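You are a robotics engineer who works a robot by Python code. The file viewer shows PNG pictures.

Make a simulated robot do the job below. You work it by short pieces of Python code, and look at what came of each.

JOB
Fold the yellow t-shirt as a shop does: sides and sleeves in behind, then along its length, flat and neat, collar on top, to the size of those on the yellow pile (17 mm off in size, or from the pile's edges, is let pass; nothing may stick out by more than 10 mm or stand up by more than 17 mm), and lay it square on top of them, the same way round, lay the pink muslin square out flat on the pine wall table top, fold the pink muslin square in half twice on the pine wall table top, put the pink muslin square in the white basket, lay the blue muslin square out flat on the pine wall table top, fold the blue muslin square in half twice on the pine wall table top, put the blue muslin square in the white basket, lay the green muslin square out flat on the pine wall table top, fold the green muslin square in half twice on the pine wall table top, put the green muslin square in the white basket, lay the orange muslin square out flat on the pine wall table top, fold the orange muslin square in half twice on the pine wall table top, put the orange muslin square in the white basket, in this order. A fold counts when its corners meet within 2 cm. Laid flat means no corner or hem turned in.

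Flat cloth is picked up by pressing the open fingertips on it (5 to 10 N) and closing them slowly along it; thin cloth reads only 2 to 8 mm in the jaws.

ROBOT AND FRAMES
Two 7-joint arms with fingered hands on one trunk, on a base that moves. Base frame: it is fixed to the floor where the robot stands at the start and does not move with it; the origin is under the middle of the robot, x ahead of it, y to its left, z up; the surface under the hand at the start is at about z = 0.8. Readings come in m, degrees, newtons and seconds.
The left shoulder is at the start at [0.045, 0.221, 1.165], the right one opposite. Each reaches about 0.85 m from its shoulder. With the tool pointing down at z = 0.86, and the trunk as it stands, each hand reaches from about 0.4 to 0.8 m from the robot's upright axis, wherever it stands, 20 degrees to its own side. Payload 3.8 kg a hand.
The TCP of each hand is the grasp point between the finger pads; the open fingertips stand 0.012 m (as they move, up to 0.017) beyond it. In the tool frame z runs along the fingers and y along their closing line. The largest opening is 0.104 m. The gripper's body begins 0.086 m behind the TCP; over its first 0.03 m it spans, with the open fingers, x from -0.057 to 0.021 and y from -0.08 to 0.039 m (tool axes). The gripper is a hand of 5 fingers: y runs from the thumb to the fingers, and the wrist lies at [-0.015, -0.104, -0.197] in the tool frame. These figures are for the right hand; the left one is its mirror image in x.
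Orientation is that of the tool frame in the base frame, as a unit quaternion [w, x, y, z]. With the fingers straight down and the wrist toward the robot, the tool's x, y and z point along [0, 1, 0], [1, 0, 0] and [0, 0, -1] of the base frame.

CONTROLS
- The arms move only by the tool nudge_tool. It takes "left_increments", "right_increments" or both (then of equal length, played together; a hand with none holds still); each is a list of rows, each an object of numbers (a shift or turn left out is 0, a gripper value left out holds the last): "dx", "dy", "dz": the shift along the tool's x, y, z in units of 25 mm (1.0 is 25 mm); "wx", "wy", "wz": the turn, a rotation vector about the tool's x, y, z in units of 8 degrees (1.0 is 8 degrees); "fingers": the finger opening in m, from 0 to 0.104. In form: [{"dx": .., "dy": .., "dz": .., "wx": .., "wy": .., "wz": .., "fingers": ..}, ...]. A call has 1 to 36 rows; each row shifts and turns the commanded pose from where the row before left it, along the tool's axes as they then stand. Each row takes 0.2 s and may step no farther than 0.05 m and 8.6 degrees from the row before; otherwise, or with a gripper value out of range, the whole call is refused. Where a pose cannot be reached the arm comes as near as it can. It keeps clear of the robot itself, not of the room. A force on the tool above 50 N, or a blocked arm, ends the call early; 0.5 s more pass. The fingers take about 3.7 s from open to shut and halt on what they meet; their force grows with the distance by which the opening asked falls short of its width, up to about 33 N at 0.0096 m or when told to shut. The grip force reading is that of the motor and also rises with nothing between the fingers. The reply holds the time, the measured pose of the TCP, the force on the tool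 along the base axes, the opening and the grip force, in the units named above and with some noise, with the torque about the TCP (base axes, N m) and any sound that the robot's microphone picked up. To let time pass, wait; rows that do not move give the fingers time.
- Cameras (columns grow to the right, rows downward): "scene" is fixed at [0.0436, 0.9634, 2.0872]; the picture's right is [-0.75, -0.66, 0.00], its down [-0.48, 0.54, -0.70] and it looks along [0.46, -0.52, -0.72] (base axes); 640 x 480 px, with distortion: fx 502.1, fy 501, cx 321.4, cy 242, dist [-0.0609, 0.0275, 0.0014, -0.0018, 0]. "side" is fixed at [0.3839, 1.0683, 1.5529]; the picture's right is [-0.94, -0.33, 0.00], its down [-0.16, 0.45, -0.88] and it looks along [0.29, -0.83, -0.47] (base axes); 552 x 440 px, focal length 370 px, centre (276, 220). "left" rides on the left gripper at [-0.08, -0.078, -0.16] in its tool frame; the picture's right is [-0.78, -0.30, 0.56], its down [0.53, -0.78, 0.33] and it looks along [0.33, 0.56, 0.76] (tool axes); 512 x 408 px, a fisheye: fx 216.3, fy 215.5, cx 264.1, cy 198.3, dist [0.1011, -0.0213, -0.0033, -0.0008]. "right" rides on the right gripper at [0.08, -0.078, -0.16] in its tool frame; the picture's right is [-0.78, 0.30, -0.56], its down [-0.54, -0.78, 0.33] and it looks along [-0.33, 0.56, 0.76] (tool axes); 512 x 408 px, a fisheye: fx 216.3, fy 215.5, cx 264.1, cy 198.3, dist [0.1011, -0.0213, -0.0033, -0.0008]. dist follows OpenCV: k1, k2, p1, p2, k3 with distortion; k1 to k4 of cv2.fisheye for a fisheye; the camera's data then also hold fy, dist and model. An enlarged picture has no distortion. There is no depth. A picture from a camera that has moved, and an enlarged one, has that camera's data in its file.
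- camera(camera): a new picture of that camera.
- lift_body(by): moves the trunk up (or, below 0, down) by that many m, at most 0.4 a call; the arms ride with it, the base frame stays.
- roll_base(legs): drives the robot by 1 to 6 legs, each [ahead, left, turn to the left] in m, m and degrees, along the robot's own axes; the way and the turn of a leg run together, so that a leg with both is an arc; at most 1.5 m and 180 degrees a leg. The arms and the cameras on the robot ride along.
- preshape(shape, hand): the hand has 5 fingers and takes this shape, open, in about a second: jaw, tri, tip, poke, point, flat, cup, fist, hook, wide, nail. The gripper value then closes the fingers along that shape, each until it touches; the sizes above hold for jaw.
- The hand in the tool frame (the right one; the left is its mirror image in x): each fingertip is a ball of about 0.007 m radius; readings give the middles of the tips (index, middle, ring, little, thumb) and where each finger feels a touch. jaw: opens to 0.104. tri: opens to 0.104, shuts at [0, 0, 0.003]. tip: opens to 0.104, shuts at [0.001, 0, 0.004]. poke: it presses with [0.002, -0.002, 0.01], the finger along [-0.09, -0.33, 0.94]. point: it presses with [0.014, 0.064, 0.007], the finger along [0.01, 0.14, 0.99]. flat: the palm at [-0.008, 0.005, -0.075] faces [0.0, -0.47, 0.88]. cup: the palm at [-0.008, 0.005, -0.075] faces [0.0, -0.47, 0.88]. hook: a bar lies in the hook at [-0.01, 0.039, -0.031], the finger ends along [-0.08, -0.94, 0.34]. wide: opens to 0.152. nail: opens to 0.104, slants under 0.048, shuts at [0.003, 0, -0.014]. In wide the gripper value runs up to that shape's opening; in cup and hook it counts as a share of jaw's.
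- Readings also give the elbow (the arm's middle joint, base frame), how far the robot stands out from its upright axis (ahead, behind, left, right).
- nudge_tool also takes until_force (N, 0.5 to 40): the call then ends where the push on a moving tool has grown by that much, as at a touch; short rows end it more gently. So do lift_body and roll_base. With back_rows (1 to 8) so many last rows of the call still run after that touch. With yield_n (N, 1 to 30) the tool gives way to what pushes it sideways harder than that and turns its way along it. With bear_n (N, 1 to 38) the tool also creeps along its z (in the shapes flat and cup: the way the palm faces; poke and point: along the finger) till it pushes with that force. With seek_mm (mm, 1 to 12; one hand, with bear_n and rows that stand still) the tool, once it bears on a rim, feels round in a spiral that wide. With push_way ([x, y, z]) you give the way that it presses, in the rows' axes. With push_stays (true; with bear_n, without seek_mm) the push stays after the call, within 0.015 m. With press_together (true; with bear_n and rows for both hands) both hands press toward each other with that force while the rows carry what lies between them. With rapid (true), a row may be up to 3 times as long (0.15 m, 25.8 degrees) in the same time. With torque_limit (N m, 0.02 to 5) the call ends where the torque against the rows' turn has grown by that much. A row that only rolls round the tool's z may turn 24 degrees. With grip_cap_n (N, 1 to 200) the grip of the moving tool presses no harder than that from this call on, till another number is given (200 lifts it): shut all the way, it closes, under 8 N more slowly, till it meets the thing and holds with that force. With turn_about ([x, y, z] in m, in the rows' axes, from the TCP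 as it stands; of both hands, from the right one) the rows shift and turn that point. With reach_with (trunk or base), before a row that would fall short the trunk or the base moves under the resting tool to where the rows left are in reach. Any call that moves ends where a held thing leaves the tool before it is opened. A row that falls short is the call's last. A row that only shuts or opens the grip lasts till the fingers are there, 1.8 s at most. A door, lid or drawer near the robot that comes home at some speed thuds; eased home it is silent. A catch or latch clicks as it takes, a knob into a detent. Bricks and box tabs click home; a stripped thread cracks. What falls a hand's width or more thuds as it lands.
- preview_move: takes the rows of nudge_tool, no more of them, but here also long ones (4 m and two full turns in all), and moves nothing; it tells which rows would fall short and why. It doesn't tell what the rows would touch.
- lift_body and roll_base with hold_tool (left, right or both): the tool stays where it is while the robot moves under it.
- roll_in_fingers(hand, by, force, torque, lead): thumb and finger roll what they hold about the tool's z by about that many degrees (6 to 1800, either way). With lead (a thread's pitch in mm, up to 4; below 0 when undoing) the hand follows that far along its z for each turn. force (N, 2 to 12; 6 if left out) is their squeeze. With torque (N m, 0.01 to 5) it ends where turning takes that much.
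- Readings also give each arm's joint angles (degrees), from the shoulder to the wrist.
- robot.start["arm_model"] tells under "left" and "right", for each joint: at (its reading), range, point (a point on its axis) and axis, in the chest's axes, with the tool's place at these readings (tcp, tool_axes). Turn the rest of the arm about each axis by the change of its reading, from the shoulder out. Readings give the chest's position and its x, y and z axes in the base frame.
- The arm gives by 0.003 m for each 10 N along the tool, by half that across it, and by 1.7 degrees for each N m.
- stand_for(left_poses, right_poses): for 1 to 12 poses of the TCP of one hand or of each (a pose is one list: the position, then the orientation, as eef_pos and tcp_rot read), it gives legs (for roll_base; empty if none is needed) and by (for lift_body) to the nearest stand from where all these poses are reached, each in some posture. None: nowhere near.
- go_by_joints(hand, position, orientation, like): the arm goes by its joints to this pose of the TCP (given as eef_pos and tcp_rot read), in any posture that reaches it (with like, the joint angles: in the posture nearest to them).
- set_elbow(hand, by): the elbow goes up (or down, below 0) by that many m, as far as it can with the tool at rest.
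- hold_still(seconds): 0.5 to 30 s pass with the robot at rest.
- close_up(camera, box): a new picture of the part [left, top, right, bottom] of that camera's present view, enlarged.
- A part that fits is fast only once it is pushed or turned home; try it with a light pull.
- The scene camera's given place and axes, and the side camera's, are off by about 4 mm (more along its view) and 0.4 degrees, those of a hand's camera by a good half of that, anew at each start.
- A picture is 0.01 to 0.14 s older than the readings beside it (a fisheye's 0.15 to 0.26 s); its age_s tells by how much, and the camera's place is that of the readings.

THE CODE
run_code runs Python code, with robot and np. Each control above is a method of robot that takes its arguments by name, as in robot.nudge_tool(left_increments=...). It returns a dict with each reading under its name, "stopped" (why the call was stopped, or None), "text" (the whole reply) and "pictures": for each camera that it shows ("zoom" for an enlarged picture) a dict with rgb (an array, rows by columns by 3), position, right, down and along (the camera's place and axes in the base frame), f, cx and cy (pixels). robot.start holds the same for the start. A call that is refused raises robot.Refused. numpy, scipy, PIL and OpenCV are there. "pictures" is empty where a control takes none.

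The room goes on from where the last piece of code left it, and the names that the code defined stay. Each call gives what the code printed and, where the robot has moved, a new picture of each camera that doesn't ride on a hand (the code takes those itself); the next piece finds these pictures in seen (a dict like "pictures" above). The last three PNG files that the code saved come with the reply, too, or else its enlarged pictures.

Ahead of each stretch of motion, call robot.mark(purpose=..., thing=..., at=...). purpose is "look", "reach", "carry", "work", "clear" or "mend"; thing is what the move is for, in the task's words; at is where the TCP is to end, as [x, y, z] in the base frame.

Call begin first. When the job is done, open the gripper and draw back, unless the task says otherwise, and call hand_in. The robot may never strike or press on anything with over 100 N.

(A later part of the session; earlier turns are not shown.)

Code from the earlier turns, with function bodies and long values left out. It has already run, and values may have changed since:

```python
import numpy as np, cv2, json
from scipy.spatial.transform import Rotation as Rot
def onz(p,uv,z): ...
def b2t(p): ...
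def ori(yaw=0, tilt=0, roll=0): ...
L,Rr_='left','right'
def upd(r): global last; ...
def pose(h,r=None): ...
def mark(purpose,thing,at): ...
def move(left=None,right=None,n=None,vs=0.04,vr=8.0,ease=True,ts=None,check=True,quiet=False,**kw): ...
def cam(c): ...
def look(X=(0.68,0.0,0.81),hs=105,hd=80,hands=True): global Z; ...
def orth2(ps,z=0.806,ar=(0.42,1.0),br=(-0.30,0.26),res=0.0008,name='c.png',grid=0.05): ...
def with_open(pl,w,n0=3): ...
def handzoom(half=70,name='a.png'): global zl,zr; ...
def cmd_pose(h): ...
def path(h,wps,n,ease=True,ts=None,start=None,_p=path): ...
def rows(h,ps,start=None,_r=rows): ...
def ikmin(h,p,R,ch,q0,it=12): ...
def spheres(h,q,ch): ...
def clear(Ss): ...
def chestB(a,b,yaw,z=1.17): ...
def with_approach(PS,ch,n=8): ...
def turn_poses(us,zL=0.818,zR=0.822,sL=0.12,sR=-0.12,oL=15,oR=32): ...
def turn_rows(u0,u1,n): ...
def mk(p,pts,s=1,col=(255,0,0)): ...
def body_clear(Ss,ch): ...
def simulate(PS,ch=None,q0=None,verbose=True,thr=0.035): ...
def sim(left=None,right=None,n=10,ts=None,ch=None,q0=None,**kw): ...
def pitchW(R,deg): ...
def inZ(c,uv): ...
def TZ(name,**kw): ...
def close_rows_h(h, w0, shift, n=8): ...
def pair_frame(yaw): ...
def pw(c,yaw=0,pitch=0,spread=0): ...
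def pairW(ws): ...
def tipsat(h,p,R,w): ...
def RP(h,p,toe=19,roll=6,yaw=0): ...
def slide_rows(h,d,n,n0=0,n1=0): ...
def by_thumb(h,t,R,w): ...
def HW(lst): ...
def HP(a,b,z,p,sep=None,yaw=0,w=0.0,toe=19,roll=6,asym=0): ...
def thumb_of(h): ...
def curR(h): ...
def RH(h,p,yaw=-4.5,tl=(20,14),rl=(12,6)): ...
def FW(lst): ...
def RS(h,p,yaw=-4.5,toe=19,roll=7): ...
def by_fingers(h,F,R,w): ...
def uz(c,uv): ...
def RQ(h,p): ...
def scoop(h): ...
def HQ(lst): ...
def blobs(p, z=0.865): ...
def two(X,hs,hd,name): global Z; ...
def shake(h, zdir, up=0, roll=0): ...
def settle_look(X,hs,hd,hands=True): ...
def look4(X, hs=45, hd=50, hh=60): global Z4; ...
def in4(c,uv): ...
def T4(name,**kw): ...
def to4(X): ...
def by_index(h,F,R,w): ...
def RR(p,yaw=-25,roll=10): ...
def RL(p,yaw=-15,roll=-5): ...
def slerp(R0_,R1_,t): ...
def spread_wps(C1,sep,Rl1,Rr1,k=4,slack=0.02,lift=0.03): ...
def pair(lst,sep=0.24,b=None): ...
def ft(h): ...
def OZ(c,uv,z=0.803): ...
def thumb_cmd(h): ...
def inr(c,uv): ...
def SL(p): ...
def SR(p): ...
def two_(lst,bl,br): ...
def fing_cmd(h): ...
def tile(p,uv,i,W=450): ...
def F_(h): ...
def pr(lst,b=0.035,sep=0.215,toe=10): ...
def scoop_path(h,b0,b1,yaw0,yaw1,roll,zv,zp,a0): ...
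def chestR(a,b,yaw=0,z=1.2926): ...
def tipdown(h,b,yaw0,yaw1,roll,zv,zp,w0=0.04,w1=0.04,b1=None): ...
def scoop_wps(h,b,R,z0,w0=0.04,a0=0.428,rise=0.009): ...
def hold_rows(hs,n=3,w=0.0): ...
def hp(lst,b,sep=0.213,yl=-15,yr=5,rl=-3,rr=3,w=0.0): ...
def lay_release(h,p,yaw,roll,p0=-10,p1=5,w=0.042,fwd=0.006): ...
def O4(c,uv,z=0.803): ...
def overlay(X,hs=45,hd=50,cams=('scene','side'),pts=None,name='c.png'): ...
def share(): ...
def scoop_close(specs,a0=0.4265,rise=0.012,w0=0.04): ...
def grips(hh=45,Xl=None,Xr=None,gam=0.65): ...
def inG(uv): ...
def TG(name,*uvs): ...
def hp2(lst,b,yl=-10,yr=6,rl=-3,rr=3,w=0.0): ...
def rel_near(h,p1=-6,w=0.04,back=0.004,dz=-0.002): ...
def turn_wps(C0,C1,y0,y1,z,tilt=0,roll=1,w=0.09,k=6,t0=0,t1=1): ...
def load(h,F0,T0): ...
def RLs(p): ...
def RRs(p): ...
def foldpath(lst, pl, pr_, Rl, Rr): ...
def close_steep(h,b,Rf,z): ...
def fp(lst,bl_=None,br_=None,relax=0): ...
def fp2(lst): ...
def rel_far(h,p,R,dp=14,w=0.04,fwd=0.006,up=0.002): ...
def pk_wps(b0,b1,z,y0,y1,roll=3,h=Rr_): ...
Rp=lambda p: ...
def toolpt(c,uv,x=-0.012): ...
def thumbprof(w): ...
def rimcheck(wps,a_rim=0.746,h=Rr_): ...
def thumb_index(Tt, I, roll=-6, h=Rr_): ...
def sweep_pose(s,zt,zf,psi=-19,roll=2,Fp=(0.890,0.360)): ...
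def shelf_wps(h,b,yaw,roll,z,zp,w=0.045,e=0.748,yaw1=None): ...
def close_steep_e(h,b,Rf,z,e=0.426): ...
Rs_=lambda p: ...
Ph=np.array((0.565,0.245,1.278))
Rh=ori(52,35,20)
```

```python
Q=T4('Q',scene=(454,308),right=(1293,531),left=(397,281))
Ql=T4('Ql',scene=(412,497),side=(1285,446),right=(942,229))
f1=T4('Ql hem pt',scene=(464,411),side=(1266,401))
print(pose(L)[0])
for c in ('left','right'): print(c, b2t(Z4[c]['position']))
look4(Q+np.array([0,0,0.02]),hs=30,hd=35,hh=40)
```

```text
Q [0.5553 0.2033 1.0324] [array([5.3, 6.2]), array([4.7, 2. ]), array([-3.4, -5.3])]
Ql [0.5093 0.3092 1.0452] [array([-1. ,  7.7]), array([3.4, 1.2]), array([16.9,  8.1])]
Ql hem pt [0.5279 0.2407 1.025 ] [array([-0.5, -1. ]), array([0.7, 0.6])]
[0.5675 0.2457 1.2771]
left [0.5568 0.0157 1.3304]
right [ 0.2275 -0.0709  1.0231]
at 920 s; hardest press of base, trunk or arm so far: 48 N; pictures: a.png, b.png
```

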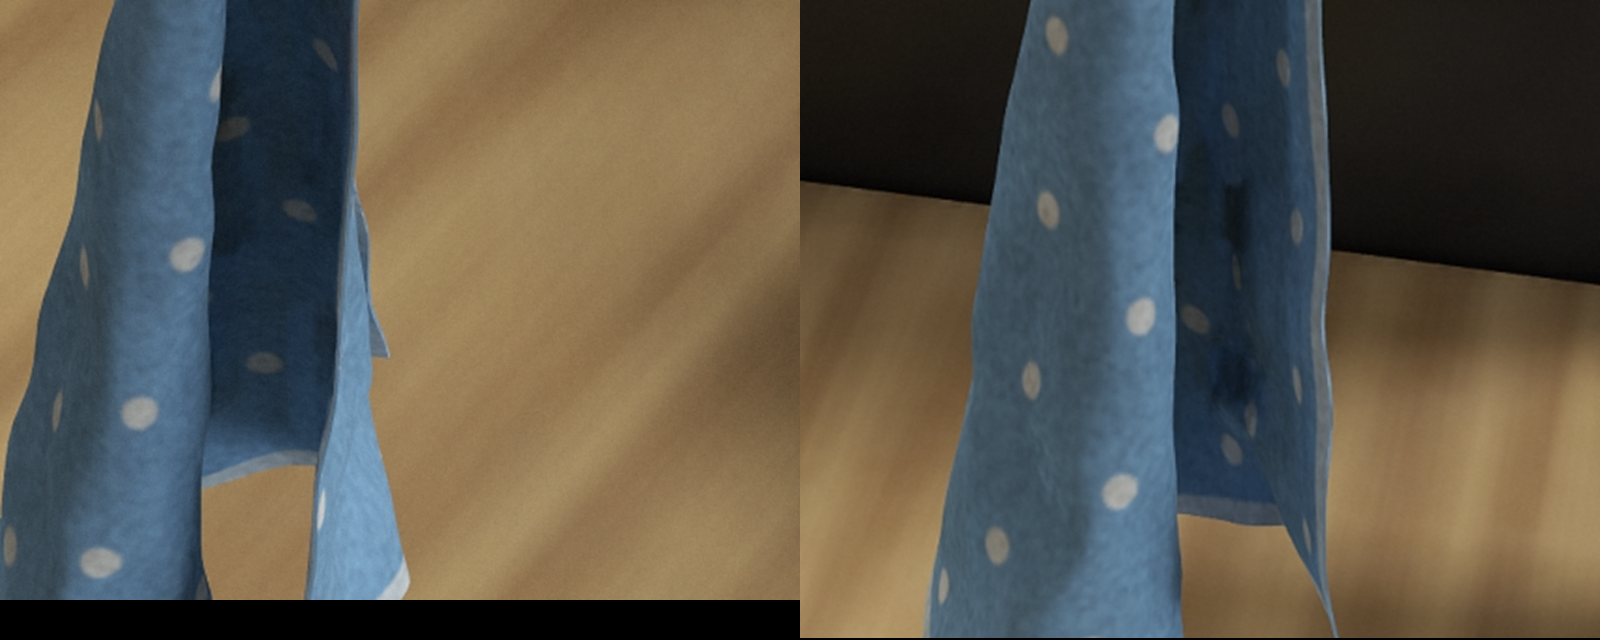

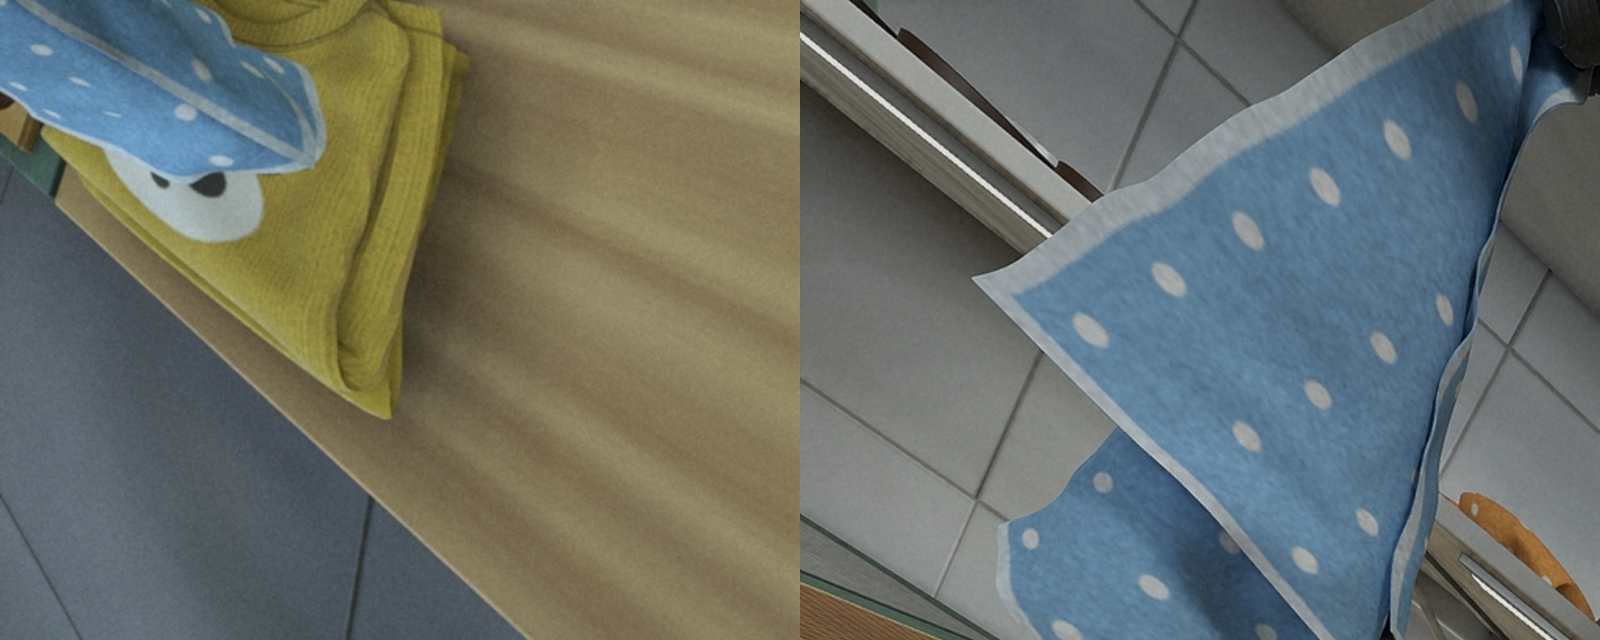

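```python
Rg=shake(Rr_,45,-10,-8)
print(Rg.round(2))
wr=[by_thumb(Rr_,(0.515,0.185,1.058),Rg,0.048)]
e=sim(right=wr,n=14); print(e[2])
print(tipsat(Rr_,*wr[0]))
e=sim(right=[by_thumb(Rr_,(0.585,0.205,1.058),Rg,0.048)],n=14)
```

```text
[[ 0.02  0.72  0.7 ]
 [ 0.22 -0.68  0.7 ]
 [ 0.98  0.14 -0.17]]
err {'right': 0} arm-arm (0.136, 'fore', 'cam', 13) {('right', 'body'): (-0.076, 'elbow', 13)}
   right [  8. -21. -14.  93. -33. -18.  91.] sw-21 E [0.01 0.01 1.01]
{('left', 'fridge'): (0.323, 'wrist', 0), ('left', 'shelf'): (0.245, 'cam', 0), ('left', 'shelf2'): (0.15, 'palm', 0), ('left', 'table'): (0.455, 'elbow', 0), ('left', 'basket'): (0.489, 'knuck', 0), ('left', 'pile'): (0.399, 'elbow', 0), ('left', 'wall'): (0.422, 'palm', 0), ('left', 'body'): (0.144, 'elbow', 0), ('right', 'fridge'): (0.128, 'palm', 0), ('right', 'shelf'): (0.212, 'knuck', 13), ('right', 'shelf2'): (0.407, 'palm', 13), ('right', 'table'): (0.206, 'knuck', 0), ('right', 'basket'): (0.278, 'knuck', 13), ('right', 'pile'): (0.199, 'knuck', 13), ('right', 'wall'): (0.459, 'knuck', 13), ('right', 'body'): (-0.076, 'elbow', 13)}
[[0.562 0.145 1.072]
 [0.561 0.141 1.056]
 [0.559 0.134 1.04 ]
 [0.547 0.121 1.028]
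 [0.515 0.185 1.058]]
err {'right': 0.0001} arm-arm (0.136, 'flange', 'cam', 13) {('right', 'body'): (-0.044, 'elbow', 11)}
   right [ 25. -21. -11.  72. -48. -15. 111.] sw-16 E [0.08 0.01 1.04]
at 920 s; hardest press of base, trunk or arm so far: 48 N; pictures: none, as the robot has not moved
```

```python
for psi,up,ro in [(55,-10,-8),(62,-10,-8),(70,-10,-8),(62,-15,0),(62,-20,-8),(55,-20,-15),(55,-20,5)]:
    Rg=shake(Rr_,psi,up,ro); print(psi,up,ro)
    e=sim(right=[by_thumb(Rr_,(0.52,0.175,1.058),Rg,0.048),by_thumb(Rr_,(0.58,0.205,1.058),Rg,0.048)],n=16,ts=[0.8,1]); print('   ',e[2][('right','body')])
```

```text
55 -10 -8
err {'right': 0} arm-arm (0.135, 'flange', 'cam', 15) {('right', 'body'): (-0.006, 'elbow', 13)}
   right [ 28. -11. -18.  72. -12. -14.  89.] sw-1 E [ 0.1  -0.04  1.04]
    (-0.006, 'elbow', 13)
62 -10 -8
err {'right': 0} arm-arm (0.135, 'flange', 'cam', 15) {}
   right [ 34.  -1. -28.  69.   6. -12.  86.] sw15 E [ 0.13 -0.08  1.05]
    (0.044, 'elbow', 13)
70 -10 -8
err {'right': 0.0001} arm-arm (0.136, 'flange', 'cam', 15) {}
   right [ 45.  10. -45.  64.  29.  -6.  83.] sw38 E [ 0.16 -0.13  1.08]
    (0.102, 'elbow', 13)
62 -15 0
err {'right': 0} arm-arm (0.113, 'flange', 'cam', 15) {('right', 'body'): (0.033, 'elbow', 13)}
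   right [ 34.  -4. -25.  73.   7. -25.  85.] sw11 E [ 0.13 -0.07  1.05]
    (0.033, 'elbow', 13)
62 -20 -8
err {'right': 0} arm-arm (0.107, 'flange', 'cam', 15) {}
   right [ 36.  -1. -28.  73.   7. -25.  80.] sw15 E [ 0.14 -0.08  1.05]
    (0.048, 'elbow', 13)
55 -20 -15
err {'right': 0} arm-arm (0.117, 'flange', 'cam', 15) {('right', 'body'): (0.018, 'elbow', 13)}
   right [ 32.  -6. -24.  75. -10. -23.  83.] sw7 E [ 0.12 -0.06  1.04]
    (0.018, 'elbow', 13)
55 -20 5
err {'right': 0} arm-arm (0.095, 'flange', 'cam', 15) {('right', 'body'): (-0.016, 'elbow', 12)}
   right [ 31. -13. -18.  76. -11. -37.  90.] sw-2 E [ 0.11 -0.03  1.05]
    (-0.016, 'elbow', 12)
at 920 s; hardest press of base, trunk or arm so far: 48 N; pictures: none, as the robot has not moved
```

```python
Rg=shake(Rr_,62,-10,-8)
wr=[by_thumb(Rr_,(0.527,0.178,1.058),Rg,0.048)]
mark('reach','blue muslin square',by_thumb(Rr_,(0.58,0.21,1.058),Rg,0.0)[0])
r=move(right=wr,n=14)
look4((0.555,0.205,1.05),hs=35,hd=45,hh=50)
```

```text
t 923.8 base [-0.073  0.118] -0.15 chest z 1.279
  left [0.5677 0.2459 1.277 ] ytr [52.1 35.3 19.7] w 0.0 g 14.2 F [0.6 0.7 0.4] E [0.24 0.31 1.3 ] sw74 [  94   -2  -72   51    2 -112   59]
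  right [0.5549 0.1622 1.0627] ytr [11.6 39.  77.1] w 0.0479 g 0.0 F [-0.1 -0.3 -0.5] E [ 0.08 -0.11  1.01] sw14 [ 23   4 -27  87   6 -17  85]
at 924 s; hardest press of base, trunk or arm so far: 48 N; pictures: scene, side, a.png, b.png
```

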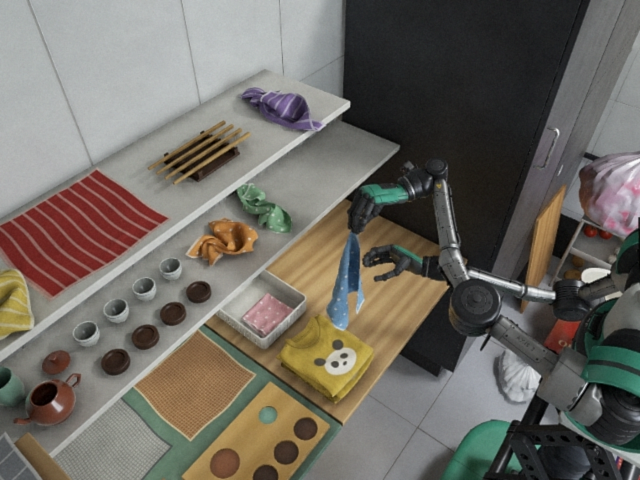

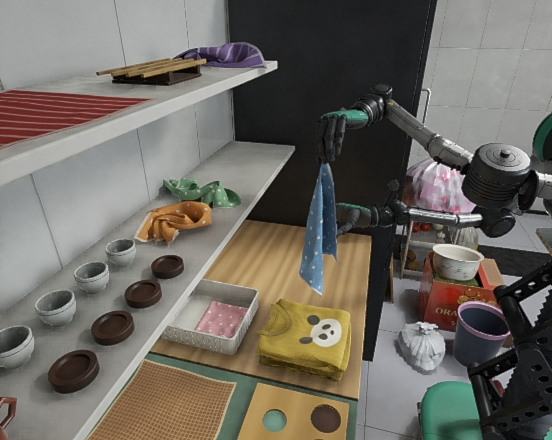

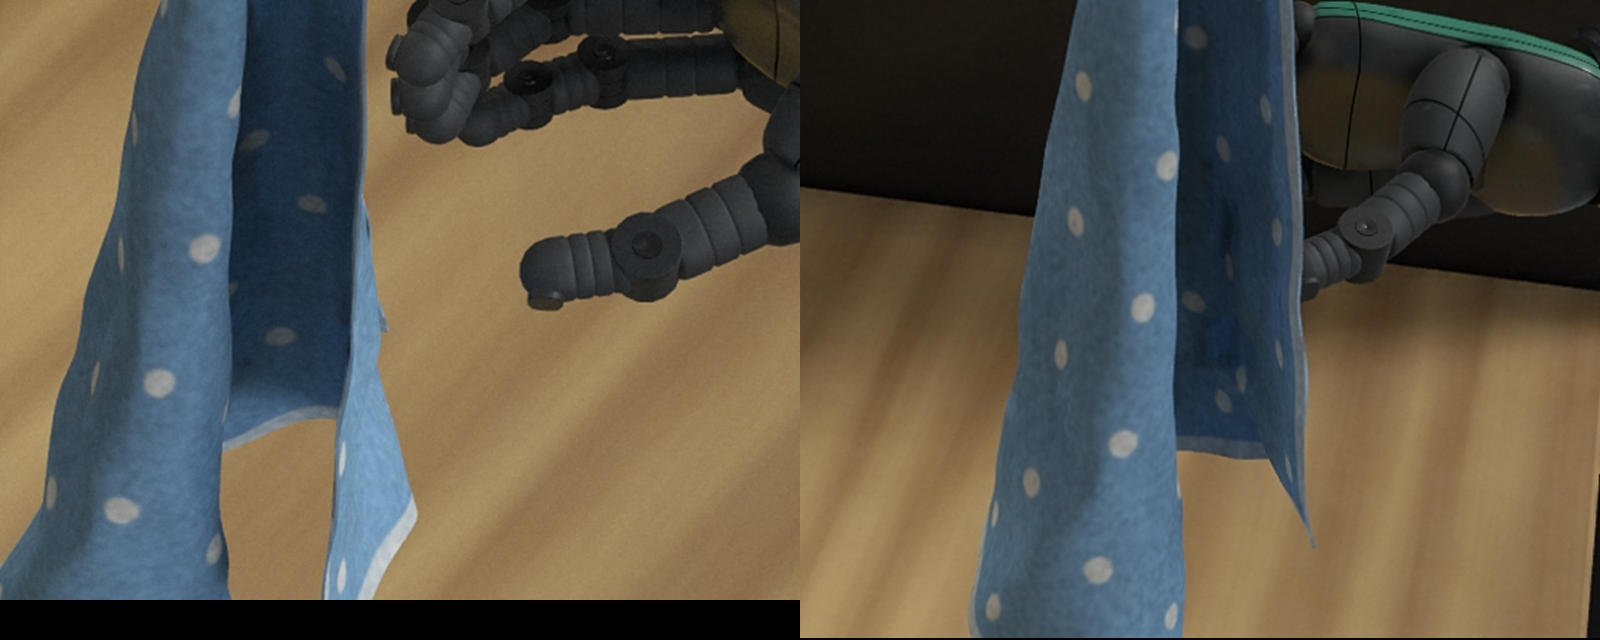

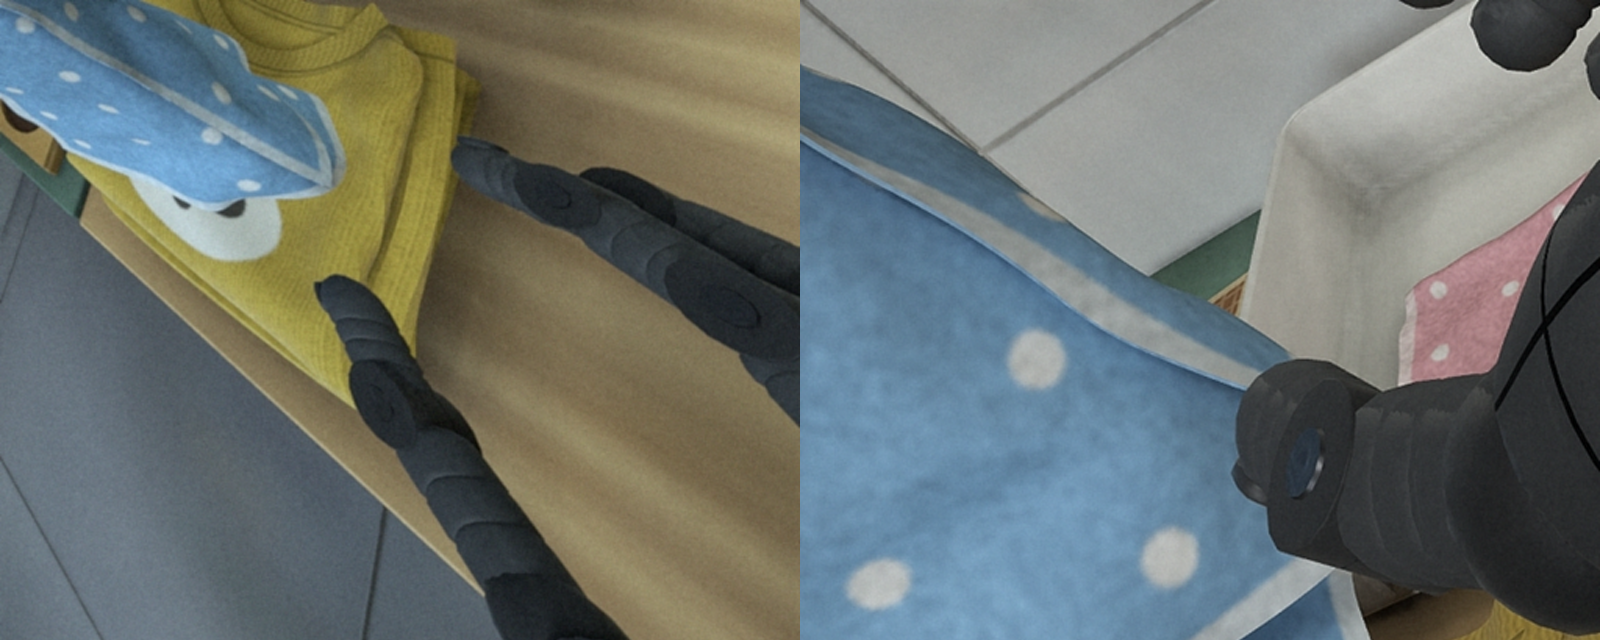

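```python
Tt=T4('thumb',scene=(551,267),left=(338,294),right=(1285,405))
It=T4('index',scene=(425,58),left=(470,158),right=(1522,25))
print(tipsat(Rr_,*pose(Rr_),0.048))
Q=T4('Q',scene=(386,331),left=(335,189))
# hem points: intersect left-cam hem pixels with the right-cam hem curve
def hemtri(uvL,curve,cA='left',cB='right'):
    best=None
    cv=np.array(curve,float)
    for i in range(len(cv)-1):
        for t in np.linspace(0,1,25):
            uv=cv[i]*(1-t)+cv[i+1]*t
            a=in4(cA,uvL); b=in4(cB,tuple(uv))
            X1=onz(*a,1.0);X2=onz(*a,1.1);Y1=onz(*b,1.0);Y2=onz(*b,1.1)
            d1=X2-X1;d2=Y2-Y1;n=np.cross(d1,d2);dist=abs((Y1-X1)@n)/np.linalg.norm(n)
            s=np.linalg.lstsq(np.stack([d1,-d2],1),Y1-X1,rcond=None)[0]
            if best is None or dist<best[0]: best=(dist,(X1+s[0]*d1+Y1+s[1]*d2)/2,uv)
    return best
cv=[(800,137),(900,195),(1000,250),(1100,328),(1170,360),(1248,392)]
for uv in [(310,180),(280,163),(240,140),(200,115)]:
    print(uv,[np.round(x,4) for x in hemtri(uv,cv)])
```

```text
thumb [0.528  0.1809 1.061 ] [array([ 5.7, -1.1]), array([ 0.3, -4.9]), array([-3.4,  7.1])]
index [0.5837 0.1524 1.0629] [array([ 3.4, 18.2]), array([22.3,  6.4]), array([-26.3, -15.8])]
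[[0.584 0.153 1.072]
 [0.585 0.149 1.056]
 [0.584 0.142 1.04 ]
 [0.577 0.126 1.028]
 [0.528 0.178 1.058]]
Q [0.558  0.2006 1.0322] [array([9.1, 3.4]), array([-1.7, -5.8])]
(310, 180) [np.float64(0.0034), array([0.5533, 0.2009, 1.047 ]), array([1248.,  392.])]
(280, 163) [np.float64(0.0001), array([0.5543, 0.206 , 1.0513]), array([1212.25  ,  377.3333])]
(240, 140) [np.float64(0.0001), array([0.555 , 0.2118, 1.0644]), array([1114.5833,  334.6667])]
(200, 115) [np.float64(0.0002), array([0.5562, 0.2144, 1.084 ]), array([995.8333, 247.7083])]
at 924 s; hardest press of base, trunk or arm so far: 48 N; pictures: none, as the robot has not moved
```

```python
wr=[by_thumb(Rr_,(0.535,0.205,1.053),Rg,0.048),by_thumb(Rr_,(0.546,0.2135,1.052),Rg,0.048),by_thumb(Rr_,(0.566,0.222,1.052),Rg,0.048)]
r=move(right=wr,n=9,ts=[0.35,0.6,1],quiet=True)
look4((0.565,0.215,1.05),hs=35,hd=45,hh=55)
```

```text
at 926 s; hardest press of base, trunk or arm so far: 48 N; pictures: scene, side, a.png, b.png
```

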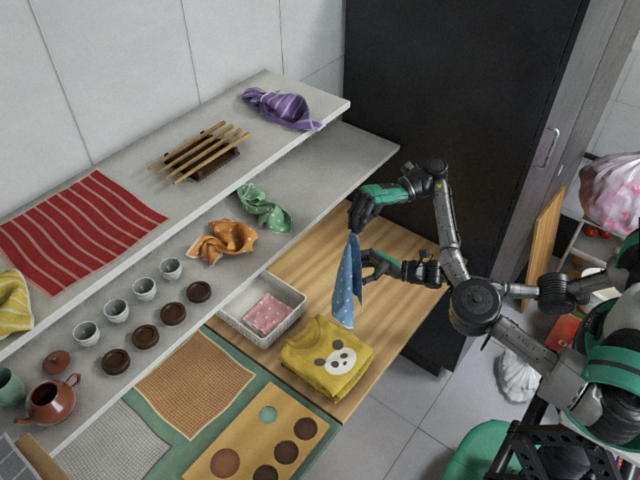

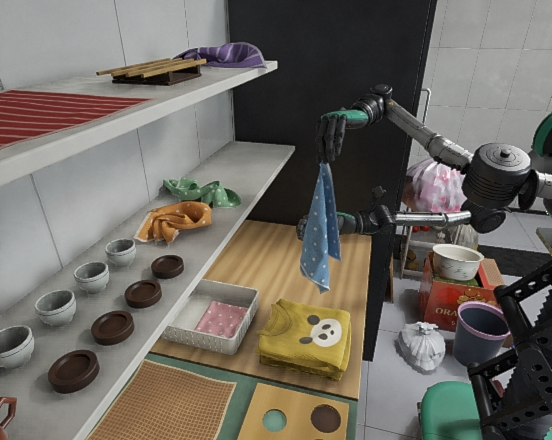

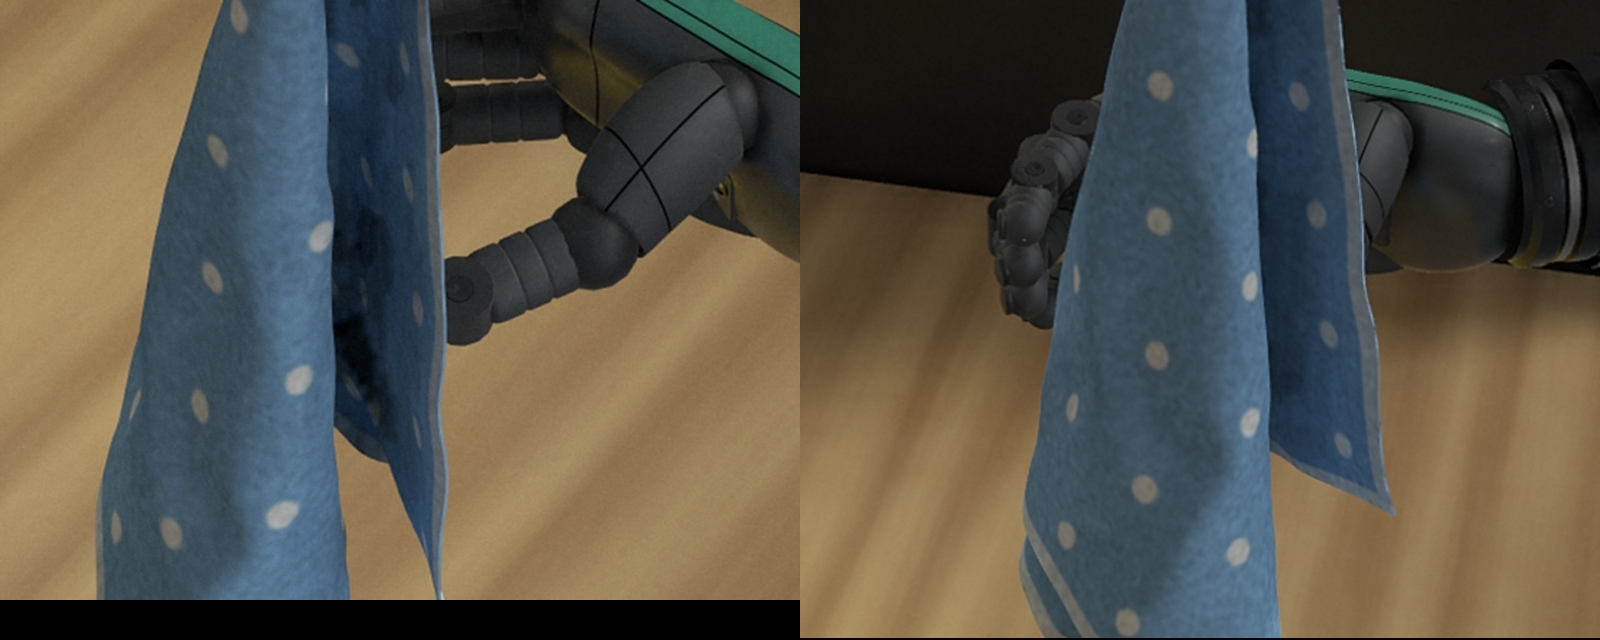

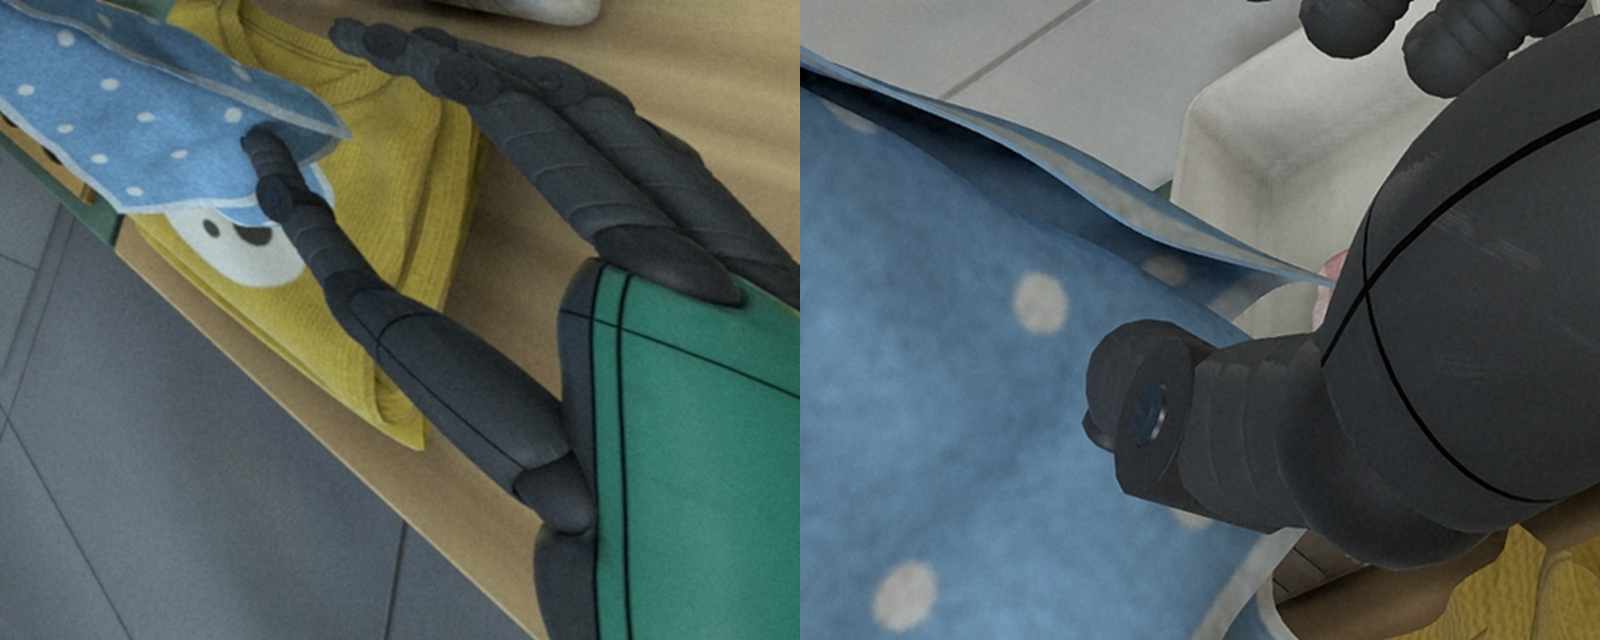

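```python
look4((0.575,0.21,1.05),hs=35,hd=45,hh=45)
print(tipsat(Rr_,*pose(Rr_),0.048))
```

```text
[[0.623 0.197 1.066]
 [0.623 0.193 1.05 ]
 [0.623 0.186 1.034]
 [0.616 0.17  1.022]
 [0.566 0.222 1.053]]
at 926 s; hardest press of base, trunk or arm so far: 48 N; pictures: a.png, b.png
```

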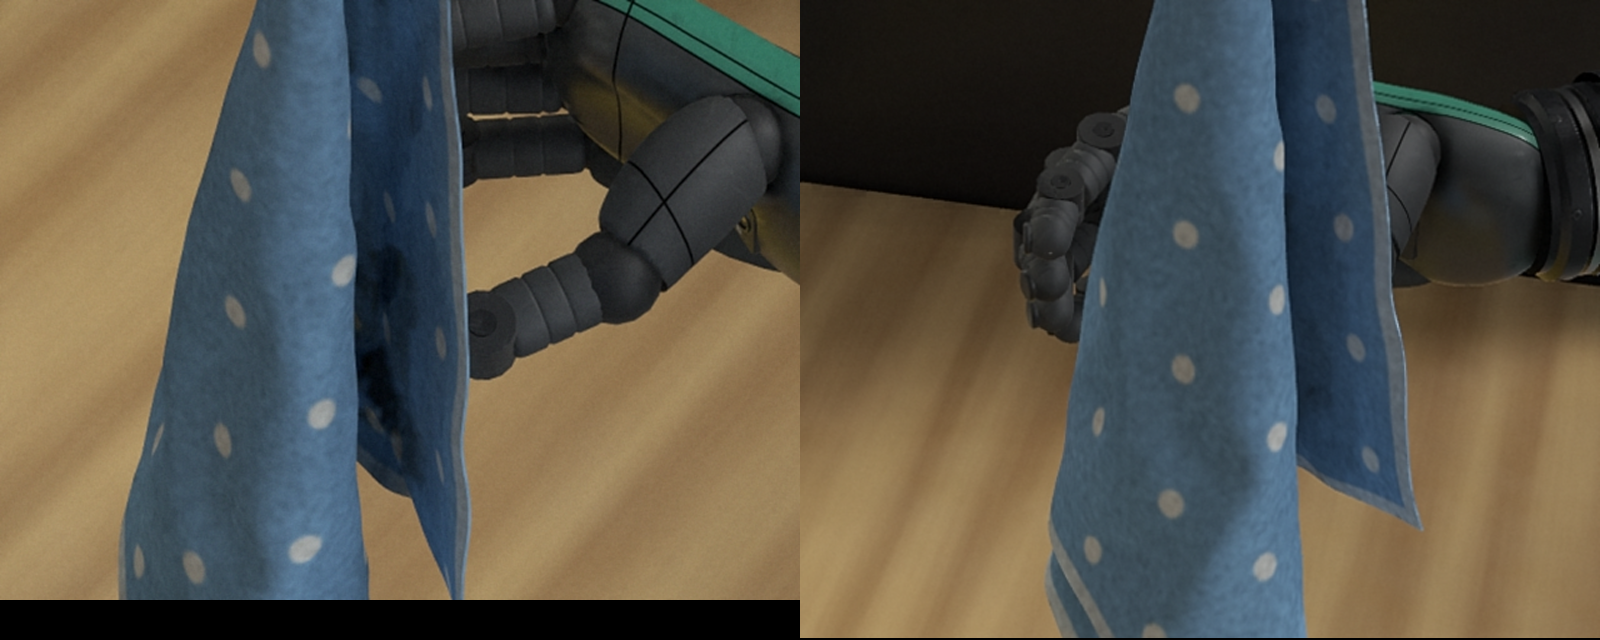

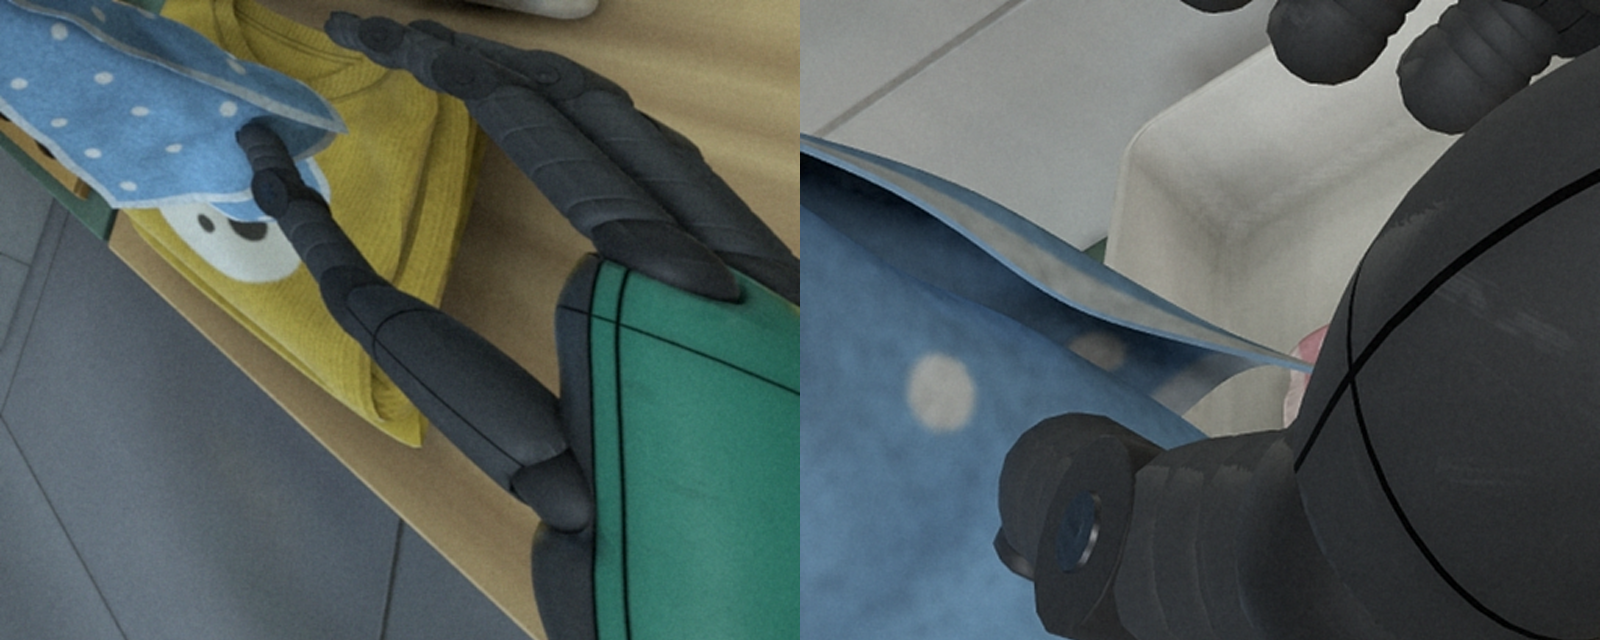

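```python
cv=[(800,140),(900,190),(1000,255),(1100,312),(1200,345),(1312,370)]
for uv in [(335,128),(310,119),(280,105),(250,90),(215,75)]:
    print(uv,[np.round(x,4) for x in hemtri(uv,cv)])
Tt=T4('thumb',left=(254,137),right=(1050,465))
O4('left',(348,133),1.033); O4('left',(335,110),1.024); O4('left',(300,80),1.017); O4('left',(300,160),1.01)
T4('dot',left=(229,108),right=(940,393))
```

```text
(335, 128) [np.float64(0.0002), array([0.5832, 0.2058, 1.04  ]), array([1298.   ,  366.875])]
(310, 119) [np.float64(0.0), array([0.582 , 0.2099, 1.0475]), array([1223.3333,  350.2083])]
(280, 105) [np.float64(0.0001), array([0.5817, 0.2152, 1.0571]), array([1125.  ,  320.25])]
(250, 90) [np.float64(0.0), array([0.5815, 0.2191, 1.0696]), array([1016.6667,  264.5   ])]
(215, 75) [np.float64(0.0001), array([0.5801, 0.2216, 1.0872]), array([875. , 177.5])]
thumb [0.5641 0.2205 1.059 ] [array([-0.8, -0.1]), array([ 2.4, -0.8])]
left (348, 133) [0.584  0.2051 1.033 ]
left (335, 110) [0.5923 0.215  1.024 ]
left (300, 80) [0.601  0.2329 1.017 ]
left (300, 160) [0.5658 0.2303 1.01  ]
dot [0.5703 0.227  1.0681] [array([-2. , -0.3]), array([ 6.8, -2.3])]
at 926 s; hardest press of base, trunk or arm so far: 48 N; pictures: none, as the robot has not moved
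```

```python
wr=[by_thumb(Rr_,(0.575,0.216,1.052),Rg,0.048),by_thumb(Rr_,(0.586,0.210,1.052),Rg,0.048)]
r=move(right=wr,n=6,quiet=True)
look4((0.59,0.21,1.05),hs=35,hd=45,hh=45)
```

```text
at 930 s; hardest press of base, trunk or arm so far: 48 N; pictures: scene, side, a.png, b.png
```

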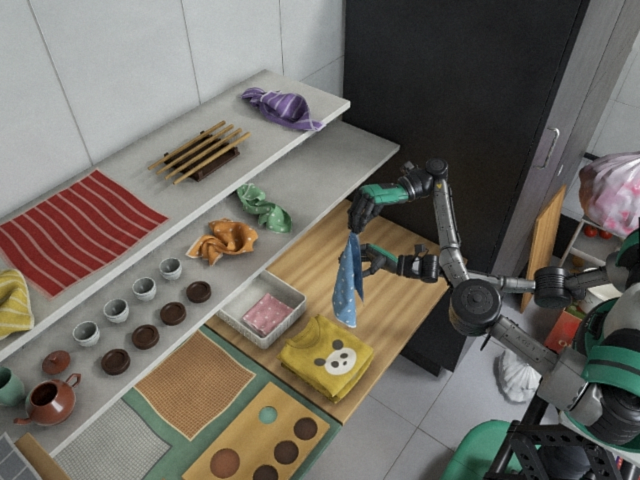

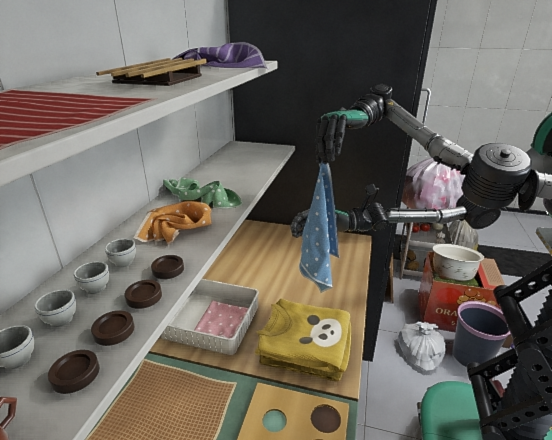

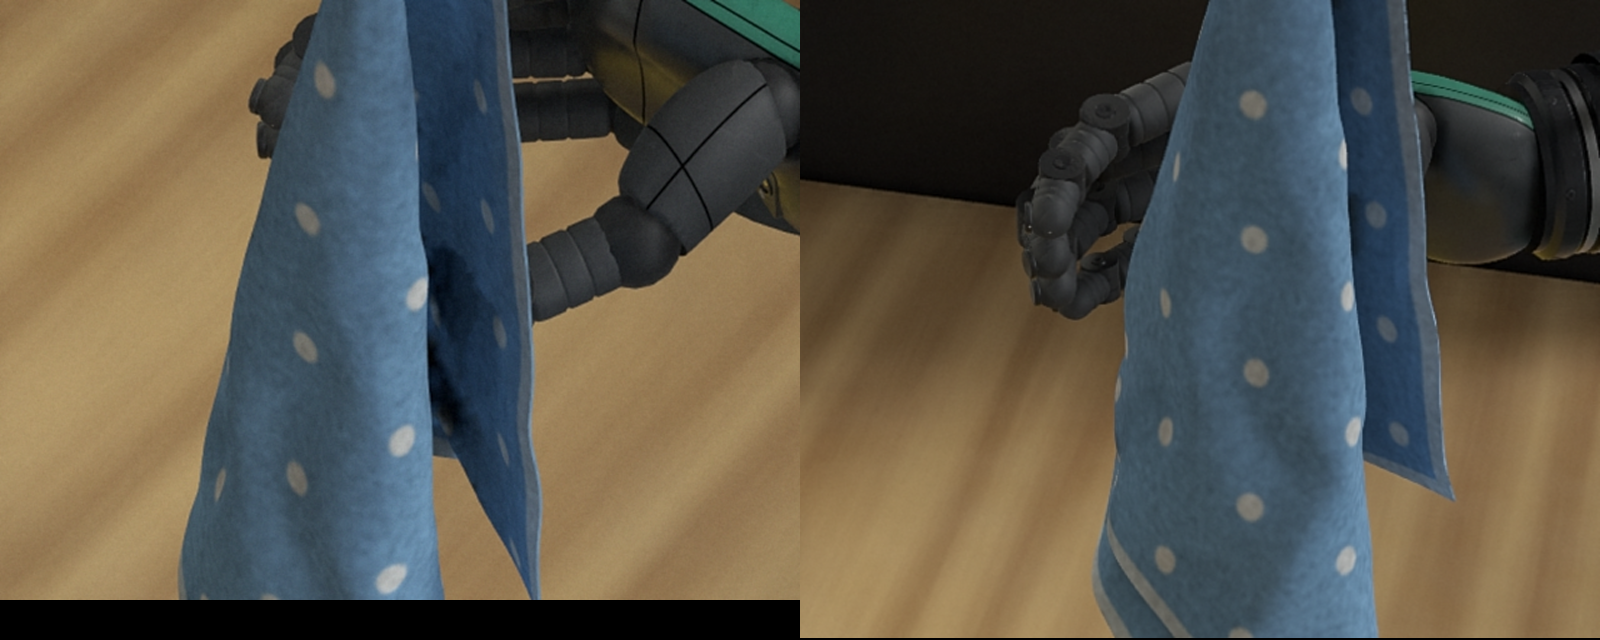

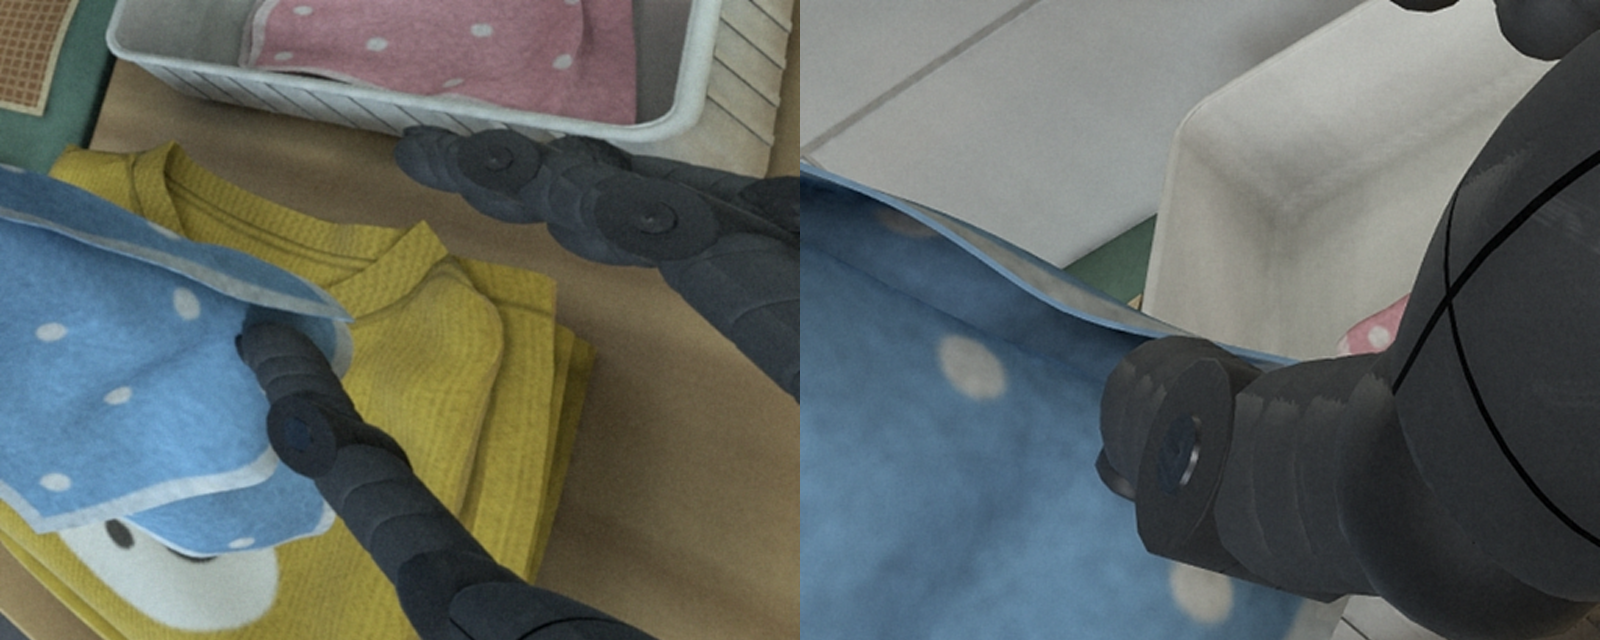

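```python
look4((0.59,0.21,1.05),hs=35,hd=45,hh=45)
```

```text
at 930 s; hardest press of base, trunk or arm so far: 48 N; pictures: a.png, b.png
```

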